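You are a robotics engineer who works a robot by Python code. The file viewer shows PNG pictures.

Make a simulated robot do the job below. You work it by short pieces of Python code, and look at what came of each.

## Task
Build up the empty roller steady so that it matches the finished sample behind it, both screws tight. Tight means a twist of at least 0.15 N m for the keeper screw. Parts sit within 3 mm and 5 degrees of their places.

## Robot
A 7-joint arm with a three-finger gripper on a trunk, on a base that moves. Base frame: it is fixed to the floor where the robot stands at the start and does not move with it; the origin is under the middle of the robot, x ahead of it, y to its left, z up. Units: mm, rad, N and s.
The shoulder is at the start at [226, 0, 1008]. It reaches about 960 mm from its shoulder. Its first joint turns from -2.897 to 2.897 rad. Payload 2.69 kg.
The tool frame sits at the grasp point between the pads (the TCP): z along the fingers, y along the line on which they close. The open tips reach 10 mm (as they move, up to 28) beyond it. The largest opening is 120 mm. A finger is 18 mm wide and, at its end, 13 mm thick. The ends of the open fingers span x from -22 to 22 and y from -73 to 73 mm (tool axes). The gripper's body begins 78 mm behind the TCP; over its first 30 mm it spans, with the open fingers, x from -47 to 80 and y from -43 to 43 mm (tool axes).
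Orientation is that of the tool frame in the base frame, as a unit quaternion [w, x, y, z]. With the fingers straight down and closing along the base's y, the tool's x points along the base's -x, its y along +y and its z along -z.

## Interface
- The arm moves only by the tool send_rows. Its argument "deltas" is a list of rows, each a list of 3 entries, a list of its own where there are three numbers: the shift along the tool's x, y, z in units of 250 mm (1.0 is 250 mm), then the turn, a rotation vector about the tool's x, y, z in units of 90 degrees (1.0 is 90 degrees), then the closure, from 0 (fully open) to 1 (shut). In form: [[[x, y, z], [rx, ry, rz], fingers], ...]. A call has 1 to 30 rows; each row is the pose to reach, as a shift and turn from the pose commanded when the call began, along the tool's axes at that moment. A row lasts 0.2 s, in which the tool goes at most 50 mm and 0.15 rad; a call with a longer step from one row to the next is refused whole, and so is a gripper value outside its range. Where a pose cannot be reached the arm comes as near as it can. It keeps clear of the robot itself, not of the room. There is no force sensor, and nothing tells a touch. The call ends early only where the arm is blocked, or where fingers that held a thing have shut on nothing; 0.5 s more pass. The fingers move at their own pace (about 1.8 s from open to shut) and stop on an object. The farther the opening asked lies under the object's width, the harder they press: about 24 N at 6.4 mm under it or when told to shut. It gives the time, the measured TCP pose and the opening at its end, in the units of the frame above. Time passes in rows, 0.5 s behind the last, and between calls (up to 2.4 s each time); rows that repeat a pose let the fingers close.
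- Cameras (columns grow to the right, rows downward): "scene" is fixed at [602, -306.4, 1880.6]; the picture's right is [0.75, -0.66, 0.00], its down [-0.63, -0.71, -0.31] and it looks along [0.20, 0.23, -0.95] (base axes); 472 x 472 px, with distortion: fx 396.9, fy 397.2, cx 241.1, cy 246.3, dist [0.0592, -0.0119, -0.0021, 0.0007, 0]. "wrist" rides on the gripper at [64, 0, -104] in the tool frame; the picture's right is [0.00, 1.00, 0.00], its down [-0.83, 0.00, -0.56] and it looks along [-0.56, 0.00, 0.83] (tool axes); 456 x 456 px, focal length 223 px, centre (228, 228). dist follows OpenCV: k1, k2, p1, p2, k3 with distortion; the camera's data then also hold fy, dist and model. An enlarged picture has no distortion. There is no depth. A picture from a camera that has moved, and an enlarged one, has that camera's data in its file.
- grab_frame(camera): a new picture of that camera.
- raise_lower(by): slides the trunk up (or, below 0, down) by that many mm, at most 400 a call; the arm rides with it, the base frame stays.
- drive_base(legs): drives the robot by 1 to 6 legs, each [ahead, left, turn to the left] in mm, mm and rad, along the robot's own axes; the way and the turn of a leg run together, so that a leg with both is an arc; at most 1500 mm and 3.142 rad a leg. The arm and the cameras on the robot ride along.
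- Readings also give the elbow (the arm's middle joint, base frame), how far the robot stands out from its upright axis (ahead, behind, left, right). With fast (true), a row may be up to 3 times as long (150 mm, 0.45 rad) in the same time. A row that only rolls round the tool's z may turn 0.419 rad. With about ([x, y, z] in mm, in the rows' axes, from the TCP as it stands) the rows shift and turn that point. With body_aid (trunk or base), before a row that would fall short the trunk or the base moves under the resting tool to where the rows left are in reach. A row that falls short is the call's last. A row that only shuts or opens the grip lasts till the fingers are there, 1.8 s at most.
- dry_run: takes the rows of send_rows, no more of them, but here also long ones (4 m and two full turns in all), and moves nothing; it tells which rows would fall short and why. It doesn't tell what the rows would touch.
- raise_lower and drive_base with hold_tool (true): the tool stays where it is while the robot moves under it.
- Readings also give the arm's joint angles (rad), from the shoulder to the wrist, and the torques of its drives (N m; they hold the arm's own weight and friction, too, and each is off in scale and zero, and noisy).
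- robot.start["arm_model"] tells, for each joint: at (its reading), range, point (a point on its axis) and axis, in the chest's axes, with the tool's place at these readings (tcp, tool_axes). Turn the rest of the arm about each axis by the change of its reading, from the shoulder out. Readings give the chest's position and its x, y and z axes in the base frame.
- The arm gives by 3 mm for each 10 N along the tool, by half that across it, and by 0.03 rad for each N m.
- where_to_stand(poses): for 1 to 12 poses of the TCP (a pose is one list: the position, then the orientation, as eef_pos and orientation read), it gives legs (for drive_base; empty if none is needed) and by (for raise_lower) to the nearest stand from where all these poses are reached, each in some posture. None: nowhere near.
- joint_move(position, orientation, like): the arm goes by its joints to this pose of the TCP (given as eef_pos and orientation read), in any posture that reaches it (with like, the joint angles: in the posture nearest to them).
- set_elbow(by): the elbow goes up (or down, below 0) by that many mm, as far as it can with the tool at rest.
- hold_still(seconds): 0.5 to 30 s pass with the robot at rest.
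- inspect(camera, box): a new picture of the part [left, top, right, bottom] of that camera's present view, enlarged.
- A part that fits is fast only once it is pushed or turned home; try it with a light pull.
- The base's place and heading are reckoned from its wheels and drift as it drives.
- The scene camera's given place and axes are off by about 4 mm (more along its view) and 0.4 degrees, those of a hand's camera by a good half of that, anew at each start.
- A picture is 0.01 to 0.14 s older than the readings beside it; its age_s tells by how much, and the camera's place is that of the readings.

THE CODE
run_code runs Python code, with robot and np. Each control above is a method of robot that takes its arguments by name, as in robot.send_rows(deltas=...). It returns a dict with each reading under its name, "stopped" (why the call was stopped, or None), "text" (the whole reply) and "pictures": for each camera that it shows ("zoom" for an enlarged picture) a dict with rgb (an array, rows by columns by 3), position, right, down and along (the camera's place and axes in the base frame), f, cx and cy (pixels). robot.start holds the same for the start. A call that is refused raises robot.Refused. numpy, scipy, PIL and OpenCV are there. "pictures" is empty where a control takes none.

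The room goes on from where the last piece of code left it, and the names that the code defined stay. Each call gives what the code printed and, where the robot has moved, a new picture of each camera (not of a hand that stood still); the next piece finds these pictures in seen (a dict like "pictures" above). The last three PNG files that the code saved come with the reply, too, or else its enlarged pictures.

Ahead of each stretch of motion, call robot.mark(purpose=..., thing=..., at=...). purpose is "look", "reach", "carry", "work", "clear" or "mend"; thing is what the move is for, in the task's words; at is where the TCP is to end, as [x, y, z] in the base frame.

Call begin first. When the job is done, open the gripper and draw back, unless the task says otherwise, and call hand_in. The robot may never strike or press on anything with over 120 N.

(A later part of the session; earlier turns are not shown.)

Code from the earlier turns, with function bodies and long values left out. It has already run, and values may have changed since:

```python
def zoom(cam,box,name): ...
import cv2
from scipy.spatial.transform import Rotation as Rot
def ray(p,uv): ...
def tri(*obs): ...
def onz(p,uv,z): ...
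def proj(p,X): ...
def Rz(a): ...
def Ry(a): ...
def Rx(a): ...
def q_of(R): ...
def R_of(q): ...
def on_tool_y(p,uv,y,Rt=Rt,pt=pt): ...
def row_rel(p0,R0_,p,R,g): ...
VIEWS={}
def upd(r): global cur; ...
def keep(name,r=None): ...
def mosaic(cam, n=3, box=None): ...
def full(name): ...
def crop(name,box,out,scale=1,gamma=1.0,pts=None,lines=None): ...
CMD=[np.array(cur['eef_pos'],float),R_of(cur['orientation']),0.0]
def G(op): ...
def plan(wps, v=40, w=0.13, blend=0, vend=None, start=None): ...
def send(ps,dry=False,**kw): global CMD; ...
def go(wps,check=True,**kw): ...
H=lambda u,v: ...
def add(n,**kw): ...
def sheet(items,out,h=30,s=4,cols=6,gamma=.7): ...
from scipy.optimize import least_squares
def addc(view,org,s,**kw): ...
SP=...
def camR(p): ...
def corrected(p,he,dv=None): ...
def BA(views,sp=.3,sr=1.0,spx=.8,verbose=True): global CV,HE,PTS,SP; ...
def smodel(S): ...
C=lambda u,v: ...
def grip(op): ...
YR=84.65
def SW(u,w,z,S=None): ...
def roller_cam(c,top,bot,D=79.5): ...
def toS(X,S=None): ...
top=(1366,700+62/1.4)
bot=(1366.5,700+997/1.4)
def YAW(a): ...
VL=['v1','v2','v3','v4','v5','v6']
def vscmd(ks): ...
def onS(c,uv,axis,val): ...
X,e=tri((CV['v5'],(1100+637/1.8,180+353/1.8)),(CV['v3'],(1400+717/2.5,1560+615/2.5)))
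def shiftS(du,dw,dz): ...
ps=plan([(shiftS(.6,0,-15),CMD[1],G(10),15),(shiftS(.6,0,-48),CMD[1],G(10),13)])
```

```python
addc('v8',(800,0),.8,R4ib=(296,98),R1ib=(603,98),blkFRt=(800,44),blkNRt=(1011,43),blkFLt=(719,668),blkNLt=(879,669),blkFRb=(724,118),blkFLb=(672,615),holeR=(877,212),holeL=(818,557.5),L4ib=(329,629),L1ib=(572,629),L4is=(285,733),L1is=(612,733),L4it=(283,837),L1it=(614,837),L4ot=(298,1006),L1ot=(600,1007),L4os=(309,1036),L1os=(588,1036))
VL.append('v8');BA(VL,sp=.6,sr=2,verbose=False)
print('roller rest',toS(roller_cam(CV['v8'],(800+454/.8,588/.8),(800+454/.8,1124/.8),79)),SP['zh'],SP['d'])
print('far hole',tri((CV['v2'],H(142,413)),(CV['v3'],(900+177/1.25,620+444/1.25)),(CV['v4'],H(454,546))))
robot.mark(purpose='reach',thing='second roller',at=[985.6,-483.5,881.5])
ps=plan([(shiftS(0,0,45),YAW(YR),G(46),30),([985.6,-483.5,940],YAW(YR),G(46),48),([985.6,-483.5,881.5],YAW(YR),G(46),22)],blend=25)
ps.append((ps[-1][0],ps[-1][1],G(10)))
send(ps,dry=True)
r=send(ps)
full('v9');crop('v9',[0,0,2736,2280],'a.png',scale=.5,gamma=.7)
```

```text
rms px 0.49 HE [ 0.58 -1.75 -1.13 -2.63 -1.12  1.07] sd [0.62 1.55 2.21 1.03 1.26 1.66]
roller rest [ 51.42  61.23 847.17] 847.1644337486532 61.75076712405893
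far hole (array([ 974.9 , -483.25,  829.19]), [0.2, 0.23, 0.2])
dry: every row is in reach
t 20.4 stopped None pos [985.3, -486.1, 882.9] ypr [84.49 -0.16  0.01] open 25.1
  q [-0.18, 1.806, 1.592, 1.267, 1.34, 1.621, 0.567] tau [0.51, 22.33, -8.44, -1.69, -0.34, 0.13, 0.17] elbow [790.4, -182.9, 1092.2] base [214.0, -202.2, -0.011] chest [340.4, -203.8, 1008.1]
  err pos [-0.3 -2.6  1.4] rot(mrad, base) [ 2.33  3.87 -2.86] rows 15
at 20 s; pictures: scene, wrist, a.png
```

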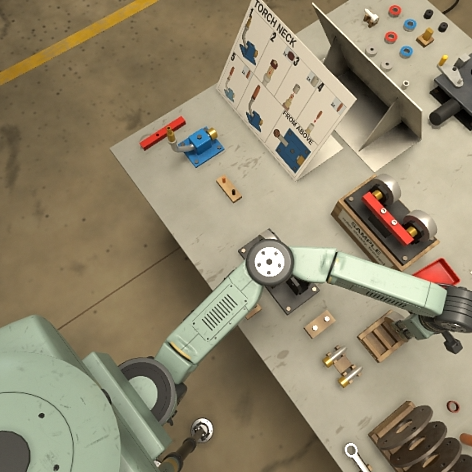

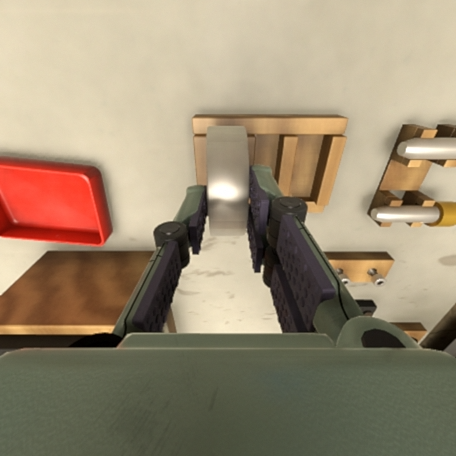

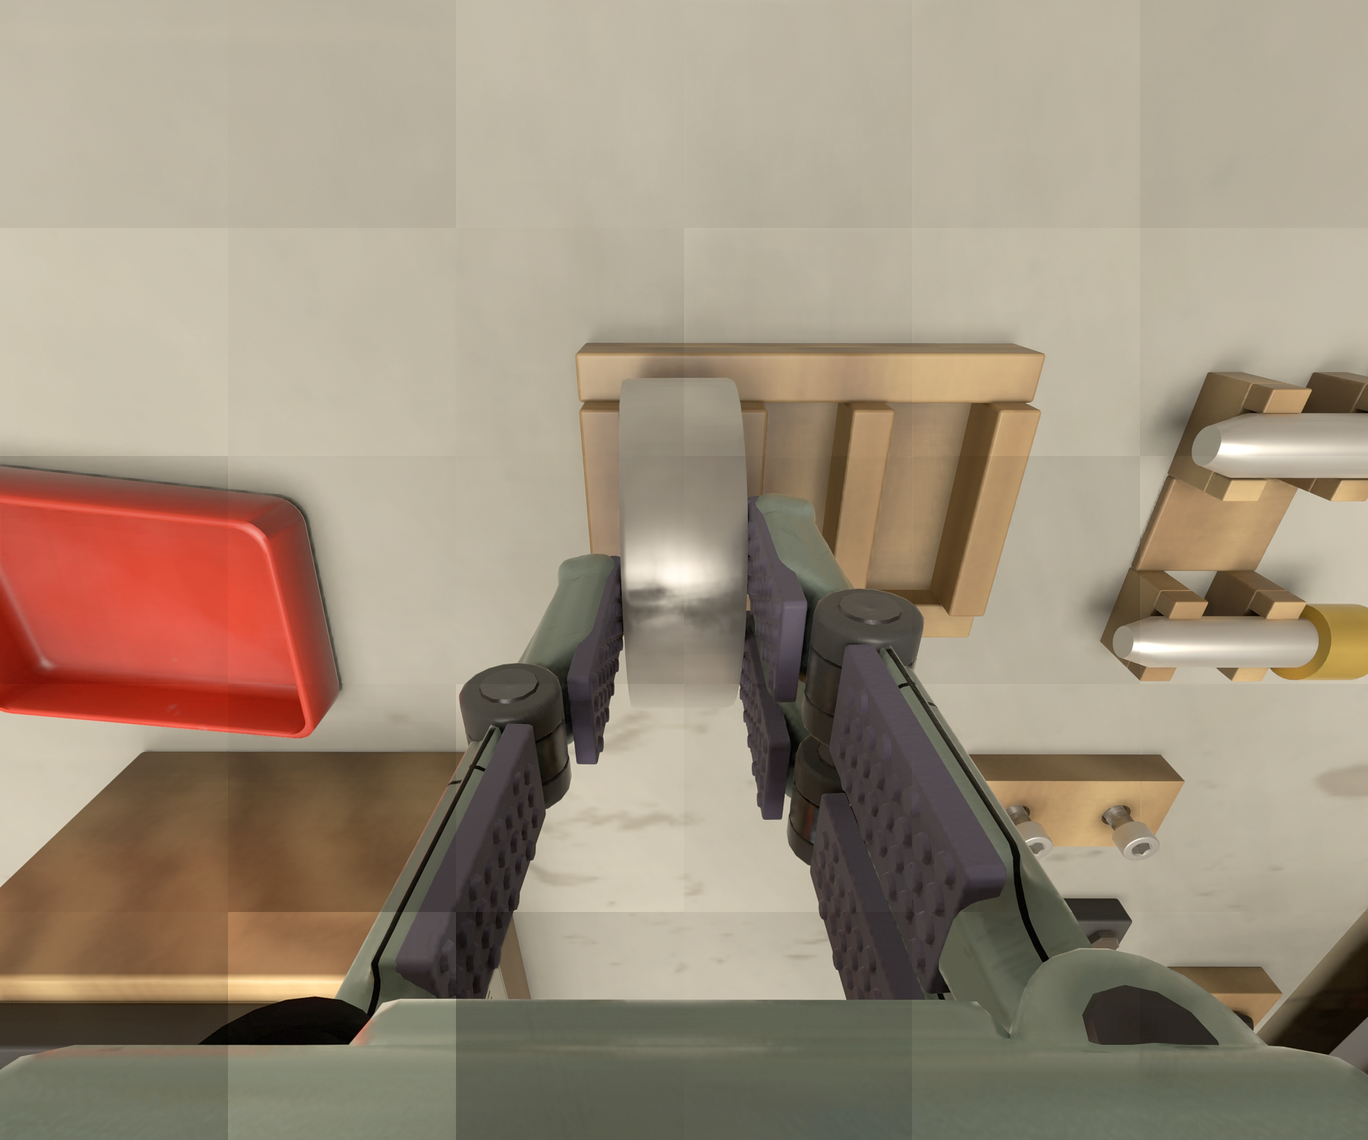

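```python
robot.mark(purpose='carry',thing='second roller',at=list(map(float,SW(52,-61.5,898))))
r=go([([985.6,-483.5,935],YAW(YR),G(10),25),([920,-360,985],YAW(YR),G(10)),(SW(52,-75,982),YAW(YR),G(10)),(SW(52,-61.5,964),YAW(YR),G(10),20)],v=40,blend=30)
full('v10');crop('v10',[1000,0,2000,1500],'a.png',scale=.9,gamma=.55)
crop('v10',[1100,500,1850,1100],'b.png',scale=1.8,gamma=.5)
```

```text
t 23.2 stopped None pos [875.8, -226.9, 963.0] ypr [84.41 -0.08  0.08] open 25.1
  q [-0.976, 1.871, 1.272, 1.901, 1.183, 1.742, 0.654] tau [0.54, 18.51, -11.38, -4.47, -0.15, 0.03, 0.2] elbow [660.9, 55.9, 1127.0] base [214.0, -202.2, -0.011] chest [340.8, -203.8, 1008.1]
  err pos [-0.61 -1.98 -1.  ] rot(mrad, base) [ 0.99  5.35 -4.21] rows 12
at 23 s; pictures: scene, wrist, a.png, b.png
```

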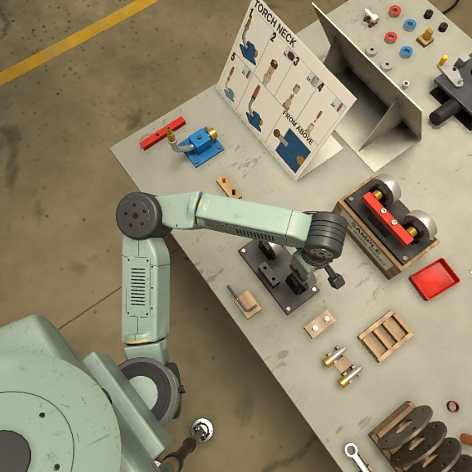

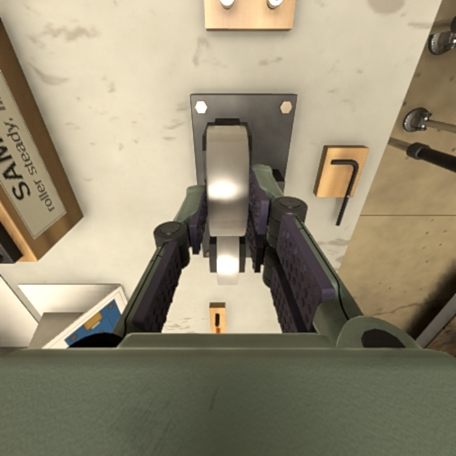

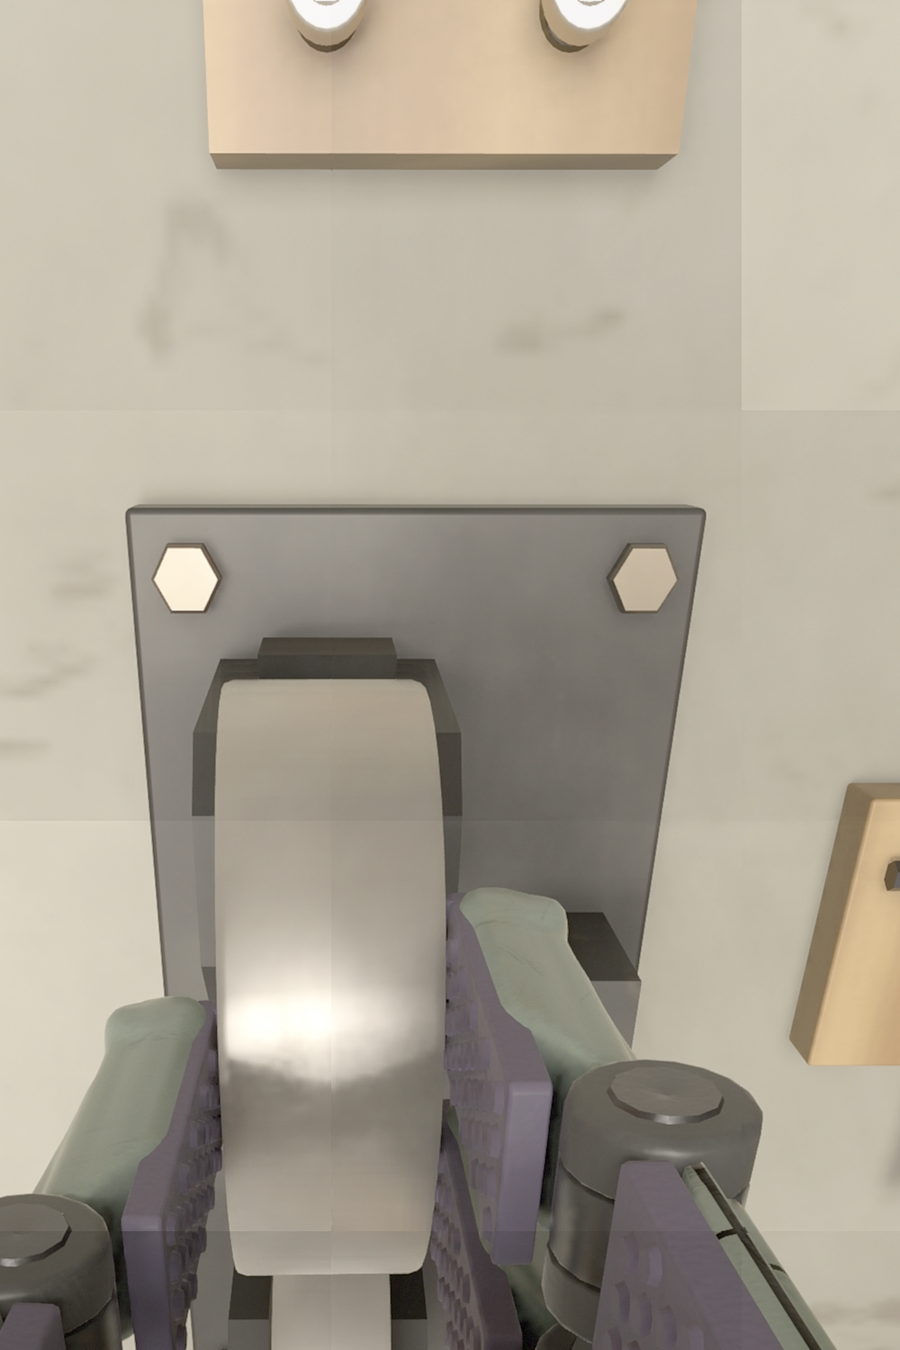

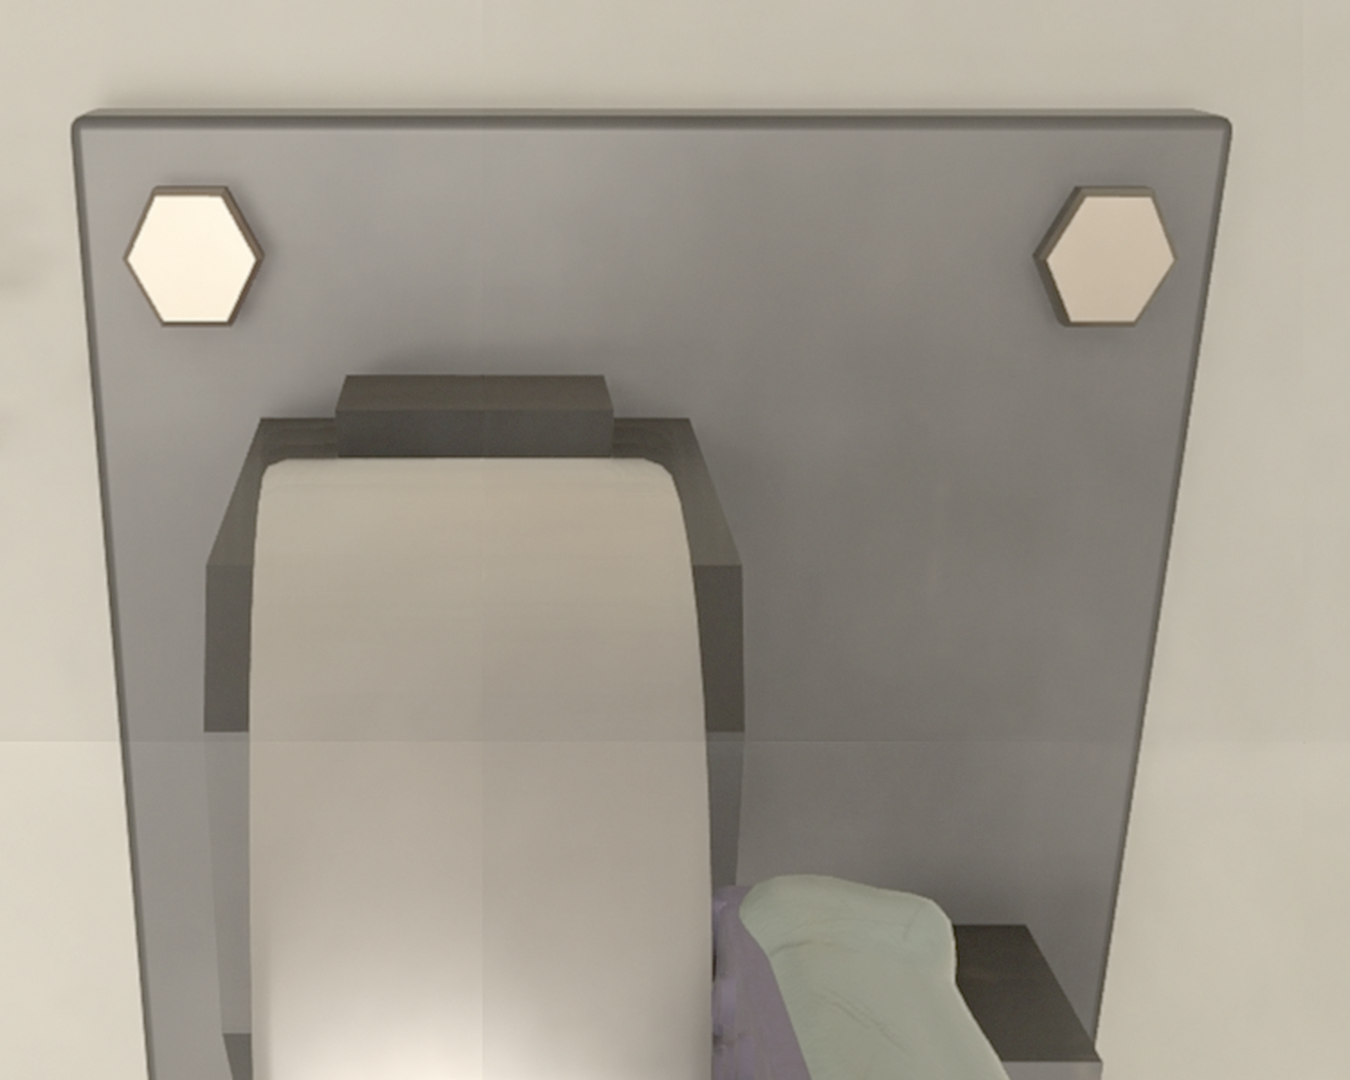

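```python
addc('v10',(1100,500),1.8,boltFR=(192.5,259),boltNR=(1111,260),R4ob=(261,418),R1ob=(690,419),R4os=(206,564),R1os=(742,565),R4ot=(204,731),R1ot=(745,732),R4it=(223,1033),blkNRb=(1026,925),blkNRt=(1101,1061))
addc('v10',(1000,0),.9,sbFL=(210,153))
VL.append('v10');BA(VL,sp=.6,sr=2,verbose=False)
def edge_u(img,v,u0,u1):
    g=cv2.GaussianBlur(img[v-3:v+4,u0-4:u1+4].astype(float),(0,0),1.0).mean(0)
    d=np.linalg.norm(np.diff(g,axis=0),axis=1)[3:-3];i=int(np.argmax(d[1:-1]))+1
    return u0+i+0.5*(d[i-1]-d[i+1])/(d[i-1]-2*d[i]+d[i+1]),d[i]
for k in ('v6','v10'):
    im=VIEWS[k]['rgb'];print(k)
    for v in [775,800,850,900,950,1000,1100,1200,1300,1350,1390]:
        a,b=edge_u(im,v,1232,1270),edge_u(im,v,1465,1500);print(v,round(a[0],1),round(b[0],1),'mid',round((a[0]+b[0])/2,1),'w',round(b[0]-a[0],1))
```

```text
rms px 0.48 HE [ 0.57 -1.73 -1.11 -2.67 -1.09  0.9 ] sd [0.6  1.55 2.21 0.95 1.22 1.63]
v6
775 1246.1 1485.4 mid 1365.8 w 239.3
800 1243.1 1488.7 mid 1365.9 w 245.6
850 1239.7 1492.4 mid 1366.0 w 252.7
900 1237.6 1494.6 mid 1366.1 w 256.9
950 1236.7 1495.9 mid 1366.3 w 259.2
1000 1236.0 1496.2 mid 1366.1 w 260.2
1100 1237.0 1495.1 mid 1366.0 w 258.2
1200 1239.9 1499.2 mid 1369.5 w 259.3
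1300 1241.5 1485.9 mid 1363.7 w 244.4
1350 1251.3 1481.0 mid 1366.2 w 229.8
1390 1257.2 1478.8 mid 1368.0 w 221.6
v10
775 1244.5 1476.6 mid 1360.6 w 232.1
800 1242.0 1481.7 mid 1361.9 w 239.8
850 1239.7 1487.8 mid 1363.7 w 248.1
900 1238.7 1491.4 mid 1365.0 w 252.7
950 1238.7 1493.8 mid 1366.3 w 255.1
1000 1238.9 1495.1 mid 1367.0 w 256.2
1100 1240.7 1494.9 mid 1367.8 w 254.3
1200 1243.8 1499.1 mid 1371.4 w 255.2
1300 1245.9 1486.1 mid 1366.0 w 240.1
1350 1253.5 1480.8 mid 1367.2 w 227.4
1390 1258.1 1474.1 mid 1366.1 w 215.9
at 23 s; pictures: none, as the robot has not moved
```

```python
c=CV['v10'];im=VIEWS['v10']['rgb']
pts=[]
for v in [775,800,850,900,950,1000,1050,1100,1350,1390]:
    a,b=edge_u(im,v,1232,1270)[0],edge_u(im,v,1465,1500)[0]
    dep=24*c['f']/(b-a)
    X=c['position']+dep*(c['along']+c['right']*((a+b)/2-1368)/c['f']+c['down']*(v+.5-1368)/c['f'])
    pts.append(toS(X))
pts=np.array(pts);print(pts)
cen=toS(roller_cam(c,(1361,500+458/1.8),(1366.5,1274/.9),79));print(cen)
A=np.c_[np.ones(len(pts)),pts[:,1]-cen[1],pts[:,2]-cen[2]]
co=np.linalg.lstsq(A,pts[:,0],rcond=None)[0];print(co*[1,1000,1000],A@co-pts[:,0])
print('cmd',toS(CMD[0]),(SP['u2']+SP['u3'])/2,SP['zt'])
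```

```text
[[  52.39 -102.2   920.19]
 [  52.25 -100.96  926.34]
 [  52.06  -97.88  933.86]
 [  51.93  -94.49  938.94]
 [  51.82  -90.91  942.81]
 [  51.75  -87.19  945.97]
 [  51.71  -83.15  948.19]
 [  51.68  -79.04  950.28]
 [  51.72  -51.28  950.94]
 [  51.82  -43.49  947.15]]
[ 52.08 -62.69 911.08]
[ 52.72   2.21 -26.08] [ 0.01 -0.01 -0.01 -0.01  0.01  0.01  0.01 -0.01 -0.01  0.  ]
cmd [ 51.94 -61.5  964.  ] 52.15951597329199 866.6169121896869
at 23 s; pictures: none, as the robot has not moved
```

```python
Cw=SW(52.72,cen[1],cen[2])
Rc=Rot.from_rotvec(Rz(SP['yaw'])@np.array([0,0.024,0])).as_matrix()
p1=Cw+Rc@(CMD[0]-Cw)+Rz(SP['yaw'])@np.array([-.4,.9,0]);R1=Rc@CMD[1]
r=go([(p1+[0,0,-2.5],R1,G(10),3),(p1+[0,0,-16],R1,G(10),7)])
full('v11');crop('v11',[1100,500,1850,1500],'b.png',scale=1.3,gamma=.5)
im=VIEWS['v11']['rgb']
for v in [775,900,1000,1100,1390]:
    a,b=edge_u(im,v,1232,1270),edge_u(im,v,1465,1500);print(v,round(a[0],1),round(b[0],1),'mid',round((a[0]+b[0])/2,1),'w',round(b[0]-a[0],1))
```

```text
t 24.5 stopped None pos [876.2, -226.1, 961.0] ypr [84.41  0.19  0.48] open 25.1
  q [-0.972, 1.864, 1.283, 1.895, 1.189, 1.74, 0.66] tau [-0.45, 11.66, -2.99, -0.95, -0.32, 0.12, 0.15] elbow [661.2, 53.8, 1121.7] base [214.0, -202.2, -0.011] chest [339.7, -204.9, 1008.5]
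  err pos [-1.16 -1.99 13.  ] rot(mrad, base) [ -5.22 -11.28  -4.17] rows 5
775 1244.1 1476.2 mid 1360.2 w 232.1
900 1238.6 1491.3 mid 1365.0 w 252.7
1000 1238.9 1495.2 mid 1367.0 w 256.3
1100 1240.8 1495.0 mid 1367.9 w 254.3
1390 1258.2 1474.2 mid 1366.2 w 216.0
at 24 s; pictures: scene, wrist, b.png
```

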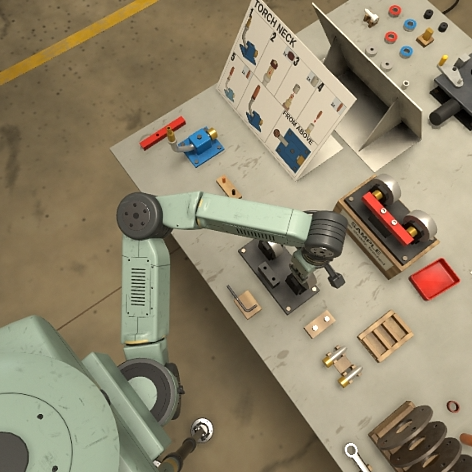

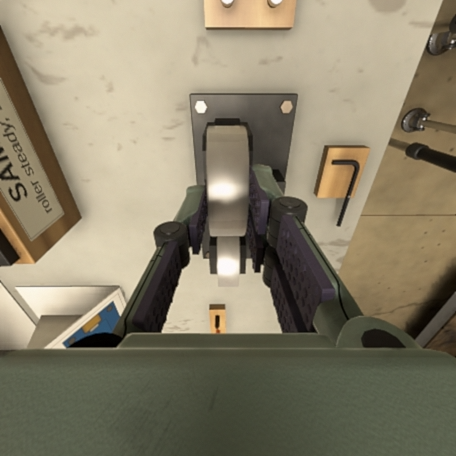

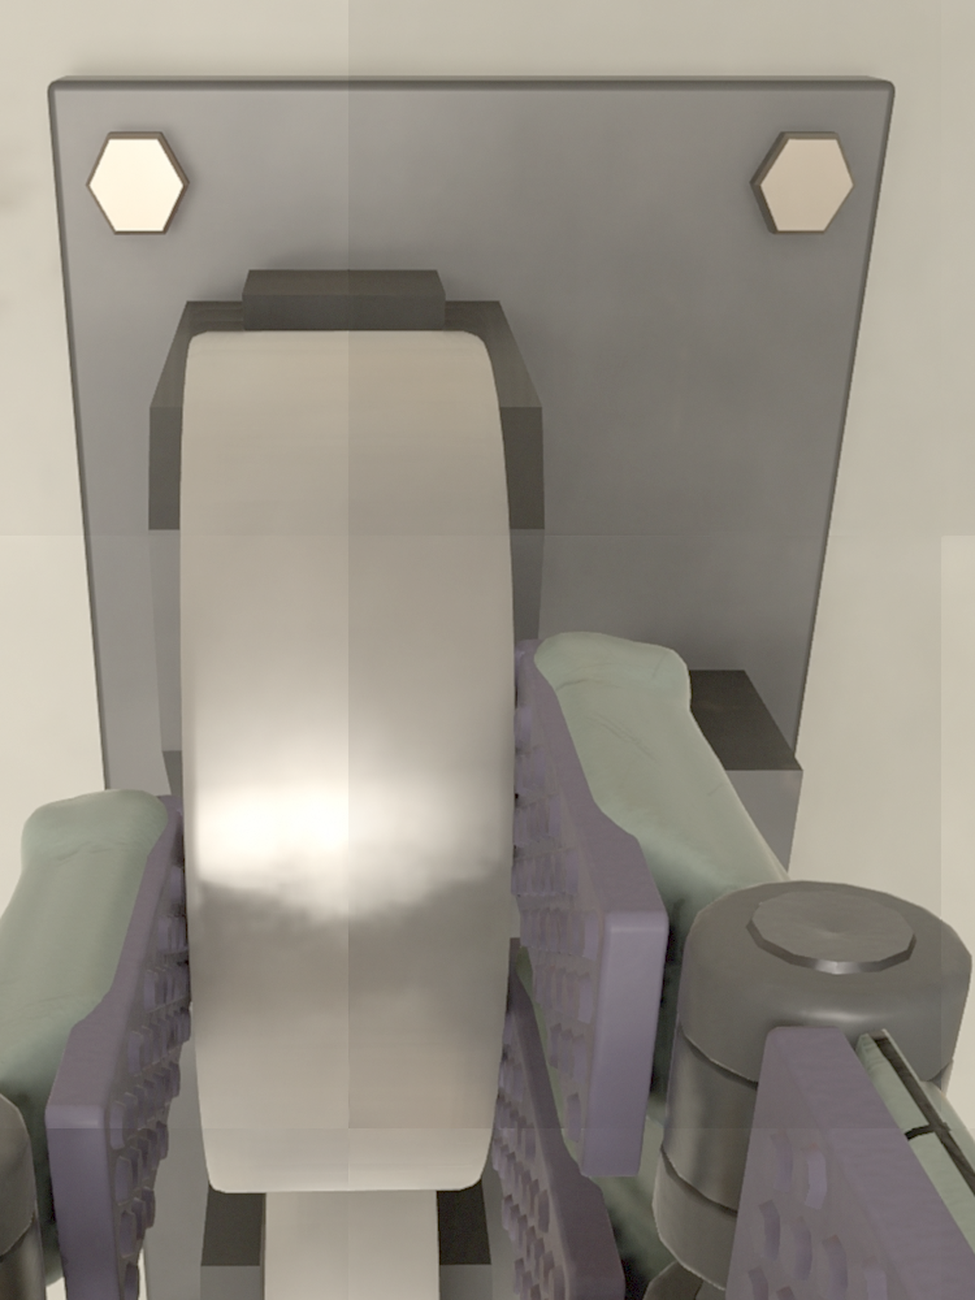

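```python
robot.mark(purpose='mend',thing='second roller',at=list(map(float,p1)))
p1=p1+Rz(SP['yaw'])@np.array([-.4,0,0])
r=go([(p1+[0,0,0],R1,G(10),12)])
def held_roller(k):
    im=VIEWS[k]['rgb'];c=CV[k];pts=[]
    for v in [775,800,850,900,950,1000,1050,1100,1350,1390]:
        a,b=edge_u(im,v,1232,1270)[0],edge_u(im,v,1465,1500)[0]
        dep=24.2*c['f']/(b-a)
        pts.append(toS(c['position']+dep*(c['along']+c['right']*((a+b)/2-1368)/c['f']+c['down']*(v+.5-1368)/c['f'])))
    pts=np.array(pts)
    cen=toS(roller_cam(c,(1361,500+458/1.8),(1366.5,1274/.9),80))
    A=np.c_[np.ones(len(pts)),pts[:,1]-cen[1],pts[:,2]-cen[2]]
    co=np.linalg.lstsq(A,pts[:,0],rcond=None)[0];print(cen,co*[1,1000,1000])
full('v12');crop('v12',[1100,500,1850,1100],'b.png',scale=1.8,gamma=.5)
```

```text
t 25.4 stopped None pos [876.7, -223.6, 963.6] ypr [84.41  0.15  1.37] open 25.1
  q [-0.967, 1.871, 1.278, 1.876, 1.169, 1.758, 0.667] tau [-0.23, 18.59, -11.57, -4.08, -0.1, -0.04, 0.16] elbow [665.2, 54.6, 1124.5] base [213.9, -202.1, -0.011] chest [340.1, -204.6, 1007.1]
  err pos [-0.27  0.47 -0.4 ] rot(mrad, base) [-3.08  4.18 -4.16] rows 3
at 25 s; pictures: scene, wrist, b.png
```

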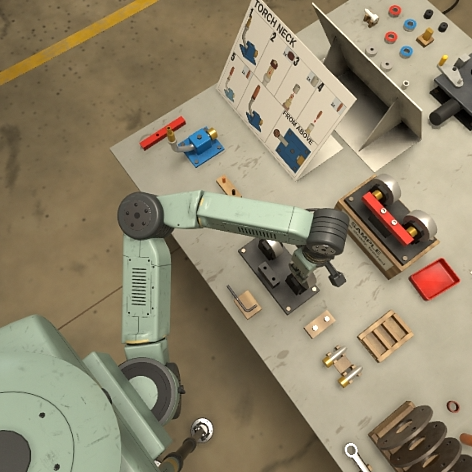

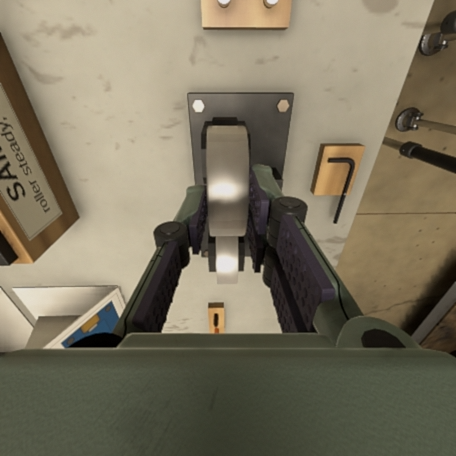

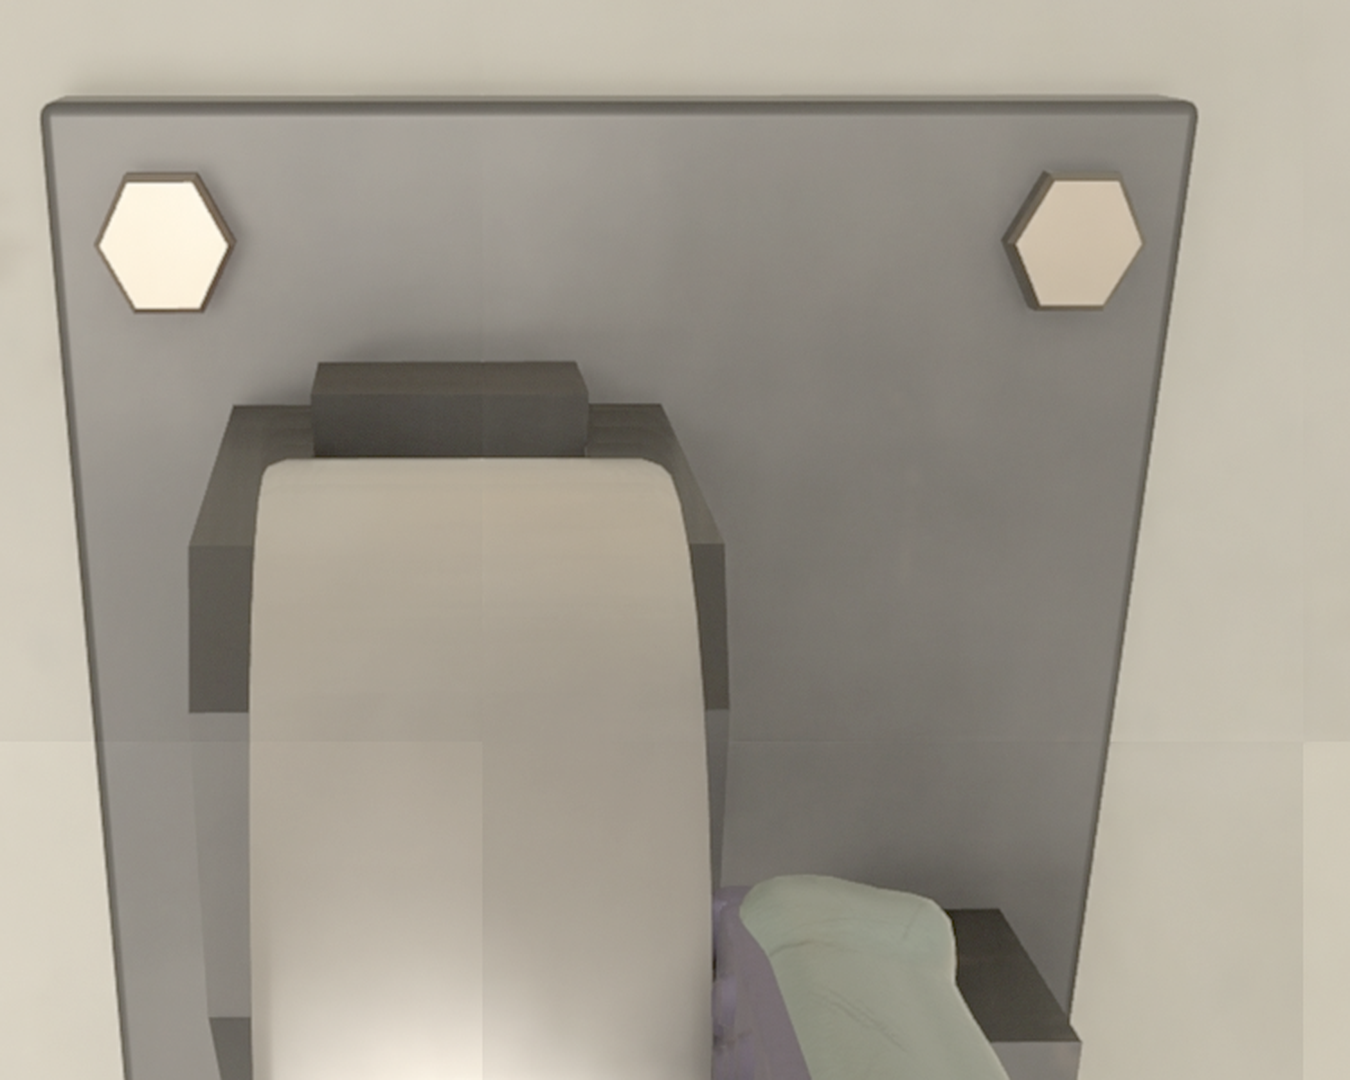

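```python
addc('v12',(1100,500),1.8,boltFR=(164,245),boltNR=(1079,243),R4ob=(234,405),R1ob=(661,404),R4os=(189,546),R1os=(724,544),R4ot=(189,713),R1ot=(729,709),R4it=(209,1018),blkNRb=(1000,909),blkNRt=(1081,1041))
VL.append('v12');BA(VL,sp=.6,sr=2,verbose=False)
held_roller('v10');held_roller('v12')
```

```text
rms px 0.47 HE [ 0.62 -1.71 -1.37 -2.74 -1.11  1.03] sd [0.59 1.56 2.23 0.9  1.19 1.61]
[ 52.06 -61.84 909.3 ] [ 52.73   2.12 -26.14]
[ 51.8  -60.24 910.04] [52.54  3.76 -5.47]
at 25 s; pictures: none, as the robot has not moved
```

```python
robot.mark(purpose='carry',thing='second roller',at=list(map(float,shiftS(-.4,-1,-64))))
r=go([(shiftS(-.4,-.8,-1),R1,G(10),1.5),(shiftS(-.4,-1,-11),R1,G(10),5)])
if r['eef_pos'][2]-CMD[0][2]<3.5:
    ps=plan([(shiftS(0,0,-53.5),R1,G(10),15)])
    r=send(ps)
    if r['eef_pos'][2]-CMD[0][2]<3.5:
        r=grip(46)
full('v13');crop('v13',[800,0,2200,1800],'a.png',scale=.75,gamma=.55)
```

```text
t 26.6 stopped None pos [876.9, -224.4, 953.3] ypr [84.41  0.15  1.37] open 25.1
  q [-0.969, 1.857, 1.293, 1.894, 1.185, 1.742, 0.66] tau [0.0, 18.2, -11.57, -3.95, -0.17, -0.02, 0.24] elbow [664.2, 52.8, 1116.7] base [214.0, -202.2, -0.011] chest [340.3, -204.6, 1007.2]
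  err pos [0.43 0.63 0.3 ] rot(mrad, base) [-3.08  4.18 -4.16] rows 5
t 27.9 stopped None pos [876.3, -225.9, 898.9] ypr [84.49  0.15  1.37] open 25.1
  q [-0.976, 1.794, 1.381, 1.958, 1.271, 1.669, 0.639] tau [0.35, 18.18, -11.16, -2.86, -0.46, 0.1, 0.2] elbow [667.4, 64.0, 1096.1] base [214.0, -202.2, -0.011] chest [340.0, -204.5, 1007.4]
  err pos [-0.17 -0.87 -0.6 ] rot(mrad, base) [-3.07  4.2  -2.82] rows 5
t 28.6 stopped None pos [874.3, -227.6, 899.7] ypr [84.49  0.15  1.37] open 46.1
  q [-0.976, 1.792, 1.382, 1.962, 1.272, 1.667, 0.637] tau [-0.06, 15.92, -8.61, -2.18, -0.19, -0.03, 0.18] elbow [668.7, 58.5, 1095.6] base [213.9, -202.2, -0.011] chest [339.7, -204.6, 1007.4]
  err pos [-2.17 -2.57  0.2 ] rot(mrad, base) [-3.07  4.2  -2.82] rows 1
at 29 s; pictures: scene, wrist, a.png
```

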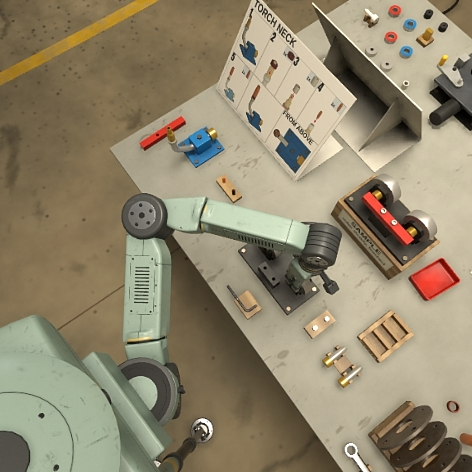

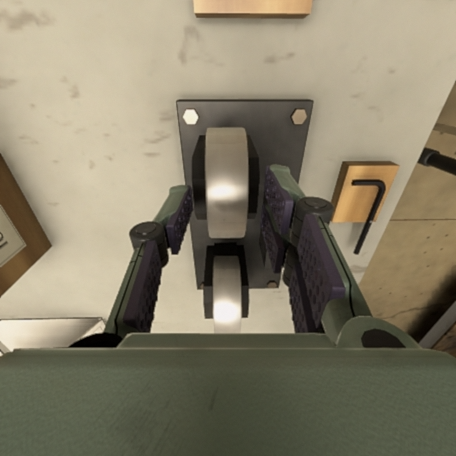

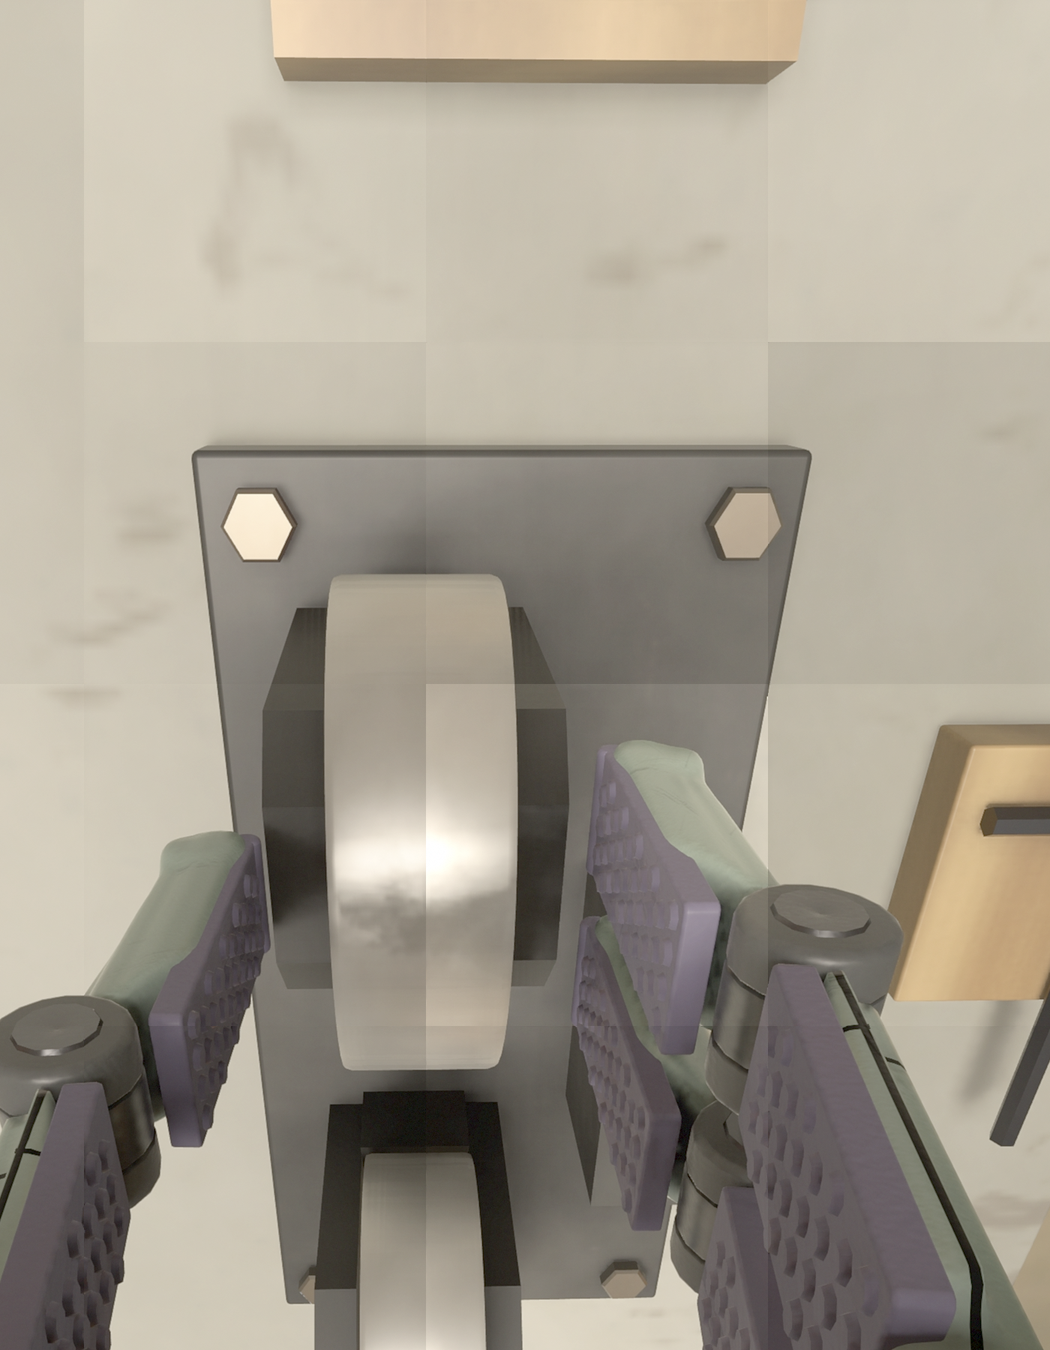

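```python
addc('v13',(800,0),.75,boltFR=(258,526),boltNR=(747,524),R4ob=(297,608),R1ob=(523,607),R4os=(263,710),R1os=(566,709),R4ot=(262,807),R1ot=(569,805),R4it=(277,962),R1it=(558,959),R4is=(287,989),R1is=(546,986),L4ib=(330,1105),L1ib=(498,1102),L4is=(314,1289),L1is=(521,1286))
VL.append('v13');BA(VL,sp=.6,sr=2,verbose=False)
print({k:round(float(v),2) for k,v in SP.items()})
print('roller2 rest',toS(roller_cam(CV['v13'],(800+417/.75,574/.75),(800+420/.75,1069.5/.75),80)),'roller1',toS(roller_cam(CV['v8'],(800+454/.8,588/.8),(800+454/.8,1124/.8),80)))
for n in ['A_hl','A_tl','A_hr','A_tr','B_hl','B_tl','B_hr','B_tr','screw1','keydot']: print(n,toS(PTS[n]))
def cyl_fit(obs,x0):
    # cylinder along S-u: obs (view,uv,which radius)
    def res(x):
        r=[]
        for k,uv,j in obs:
            o,d=ray(CV[k],uv);o=toS(o)[1:];d=(Rz(-SP['yaw'])@d)[1:];d/=np.linalg.norm(d)
            e=x[:2]-o;r.append(abs(e[0]*d[1]-e[1]*d[0])-x[2+j])
        return r
    s=least_squares(res,x0);return s.x,s.fun
c4=lambda u,v:(1820+u/1.8,700+v/1.8);c1_=lambda u,v:(u/2.5,800+v/2.5);c2_=lambda u,v:(500+u/1.8,v/1.8);c3_=lambda u,v:(1760+u/2,660+v/2)
A_,e=cyl_fit([('v4',c4(310,949),0),('v4',c4(300,1134),0),('v4',c4(750,902),1),('v4',c4(720,1178),1),('v1',c1_(590,577),0),('v1',c1_(775,530),0),('v1',c1_(400,237),1),('v1',c1_(720,240),1),('v2',c2_(810,410),0),('v2',c2_(970,555),0),('v2',c2_(965,75),1),('v2',c2_(1195,310),1),('v3',c3_(700,857),1),('v3',c3_(680,1111),1)],[-270,808,8,12]);print('A',A_,e)
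B_,e=cyl_fit([('v4',c4(520,208),0),('v4',c4(470,443),0),('v4',c4(1080,148),1),('v4',c4(1000,497),1),('v1',c1_(170,480),0),('v1',c1_(85,180),1),('v1',c1_(55,707),0),('v3',c3_(950,158),1),('v3',c3_(880,471),1)],[-330,808,8,12]);print('B',B_,e)
print('tip B',onS(CV['v4'],c4(158,326),2,B_[1]),'head inner',onS(CV['v4'],c4(902,329),2,B_[1]),'head outer',onS(CV['v4'],c4(1150,329),2,B_[1]))
print('head face A (v1)',onS(CV['v1'],c1_(532,154),2,A_[1]),'A head inner',onS(CV['v4'],c4(637,1043),2,A_[1]),'tip A v9',onS(corrected(VIEWS['v9'],HE),H(1124,640),2,A_[1]))
```

```text
rms px 0.51 HE [ 0.64 -1.66 -1.2  -2.61 -1.14  1.1 ] sd [0.58 1.55 2.2  0.83 1.15 1.59]
{'x0': 830.4, 'y0': -158.79, 'yaw': -5.39, 'zp': 795.45, 'bu': 11.95, 'bw': 33.79, 'zb': 836.95, 's': 18.92, 'd': 61.71, 'u1': 29.89, 'u2': 38.93, 'u3': 65.32, 'u4': 74.32, 'cw': 23.87, 'zs': 856.98, 'tw': 12.96, 'zt': 866.86, 'zh': 847.49, 'un': -10.66, 'uf': 79.99, 'wb': 102.61, 'zbolt': 800.05, 'cwb': 25.79}
roller2 rest [ 51.45 -61.46 845.6 ] roller1 [ 51.38  62.05 845.37]
A_hl [   0.17 -257.66  806.89]
A_tl [  30.03 -257.49  807.17]
A_hr [   0.25 -280.56  807.38]
A_tr [  30.09 -280.57  807.23]
B_hl [   0.08 -317.34  807.03]
B_tl [  30.04 -317.39  807.07]
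B_hr [  -0.08 -340.28  806.81]
B_tr [  30.2  -340.44  807.61]
screw1 [  12.15 -184.29  815.3 ]
keydot [-106.69    0.29  803.29]
A [-269.43  807.36    8.08   11.88] [-0.19  0.   -0.04  0.1  -0.13 -0.01  0.06  0.06  0.14  0.19  0.01 -0.16  0.13 -0.15]
B [-329.3   807.34    8.08   11.9 ] [-0.05 -0.07  0.   -0.01  0.06 -0.    0.06 -0.01  0.03]
tip B [  45.96 -329.45  807.34] head inner [  -8.29 -329.15  807.34] head outer [ -26.37 -329.12  807.34]
head face A (v1) [ -25.1  -269.4   807.36] A head inner [  -9.18 -269.12  807.36] tip A v9 [  46.85 -271.09  807.36]
at 29 s; pictures: none, as the robot has not moved
```

```python
TILT=Rot.from_rotvec([0.0,-0.006,0]).as_matrix()
YA=-5.3
pA=SW(-29,-269.4,828.5)
robot.mark(purpose='reach',thing='axle',at=list(map(float,pA)))
r=go([(shiftS(0,0,35),YAW(YR),G(46),25),(SW(-29,-269.4,895),YAW(YA+8),G(44)),(SW(-29,-269.4,860),YAW(YA),G(44),25),(pA,YAW(YA),G(44),18)],blend=15,w=.145)
full('v14');crop('v14',[700,600,2100,1800],'a.png',scale=1,gamma=.7)
```

```text
t 32.2 stopped None pos [776.3, -425.5, 828.1] ypr [-5.5  -0.46 -0.09] open 43.1
  q [-0.511, 1.653, 1.459, 2.154, 1.449, 1.62, 1.578] tau [-0.5, 15.51, -8.66, -0.91, -0.06, -0.06, 0.13] elbow [773.1, -63.0, 1038.9] base [214.0, -202.2, -0.011] chest [339.8, -204.6, 1007.4]
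  err pos [ 0.09 -1.22 -0.4 ] rot(mrad, base) [-2.36 -1.9  -3.53] rows 16
at 32 s; pictures: scene, wrist, a.png
```

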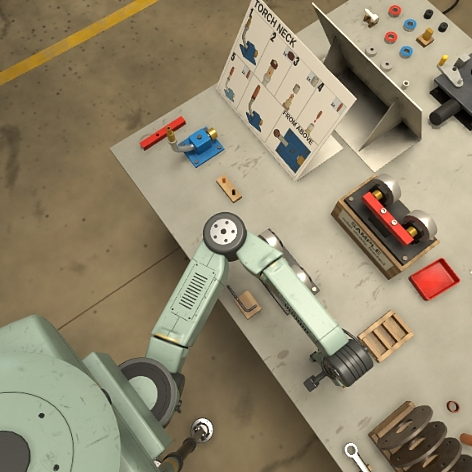

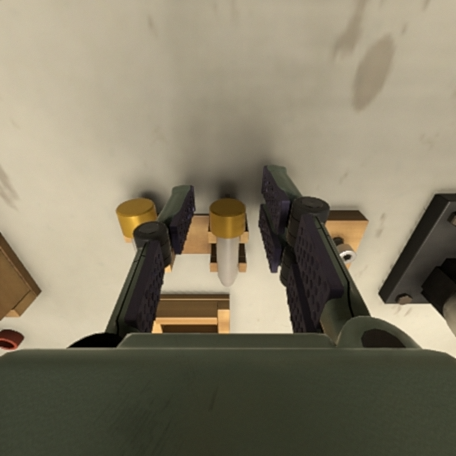

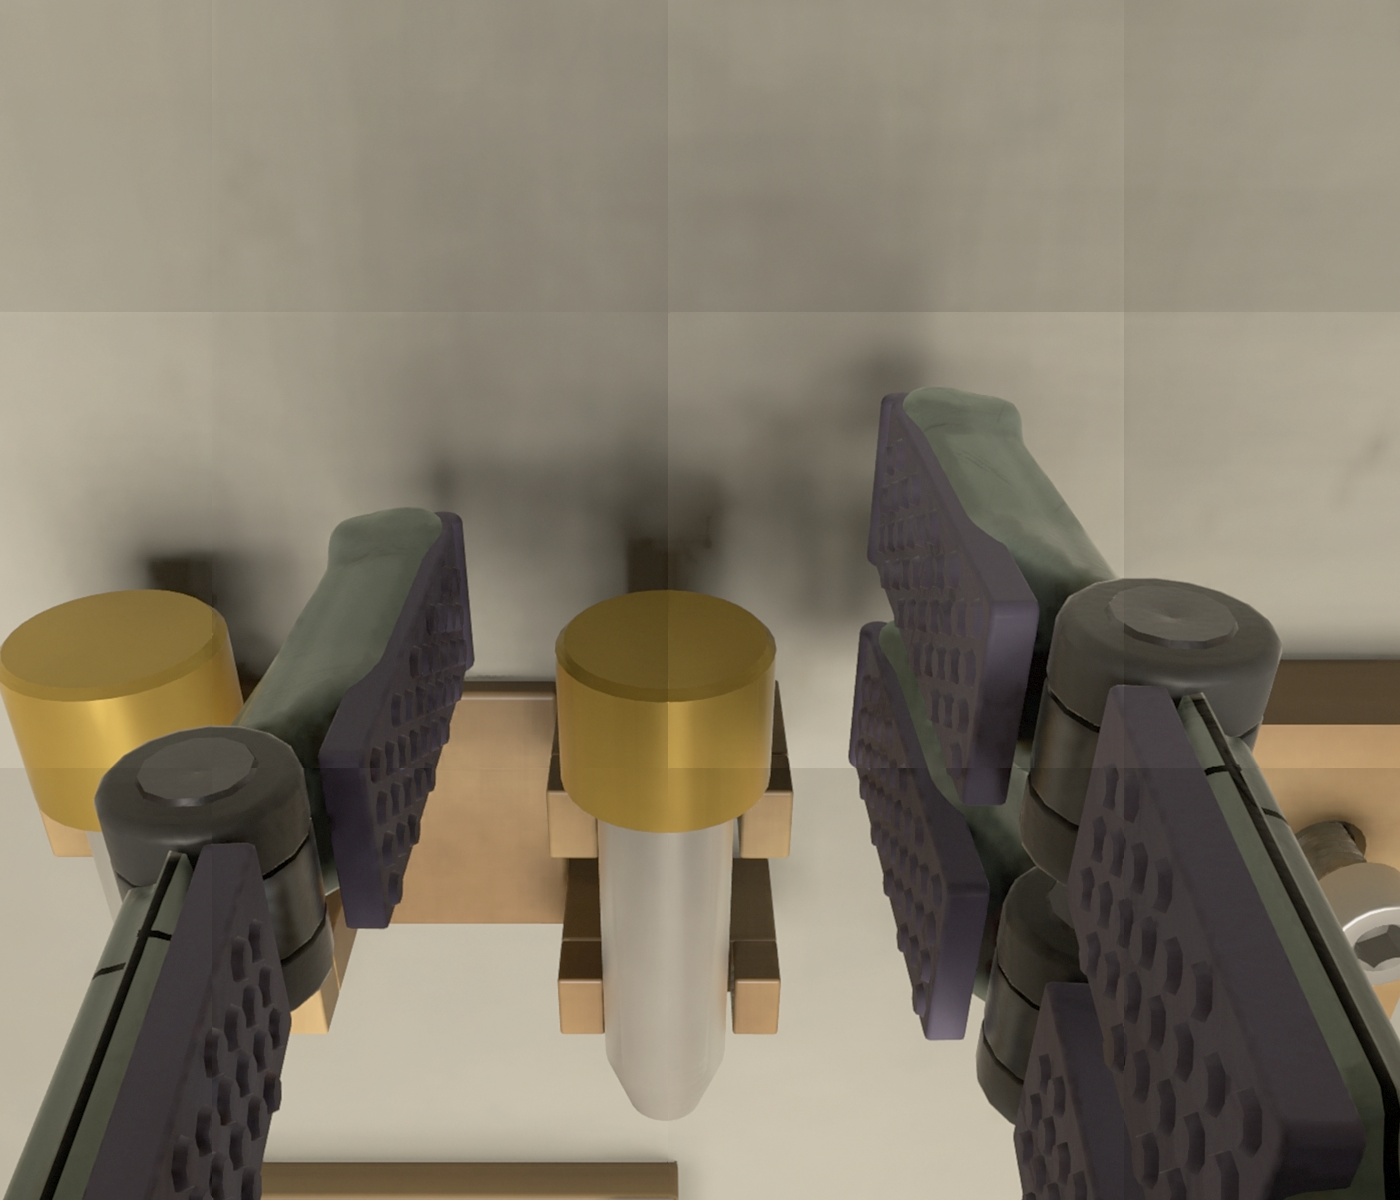

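```python
addc('v14',(700,600),1,A_hl=(764.5,823.5),A_hr=(575,823.5),A_tl=(756.5,1006.5),A_tr=(582,1006.5))
pA=shiftS(.7,0,-2.5)
r=send([(pA,CMD[1],G(44)),(pA,CMD[1],G(10))])
full('v15');crop('v15',[900,900,1900,1800],'a.png',scale=1.4,gamma=.7)
```

```text
t 33.3 stopped None pos [775.9, -423.7, 825.5] ypr [-5.39 -0.46 -0.09] open 23.7
  q [-0.515, 1.651, 1.463, 2.154, 1.454, 1.616, 1.58] tau [0.09, 15.64, -8.52, -1.35, -0.07, -0.07, 0.19] elbow [770.7, -62.4, 1042.3] base [214.0, -202.1, -0.011] chest [339.8, -204.6, 1007.3]
  err pos [-1.01  0.64 -0.5 ] rot(mrad, base) [-2.36 -1.9  -1.53] rows 2
at 33 s; pictures: scene, wrist, a.png
```

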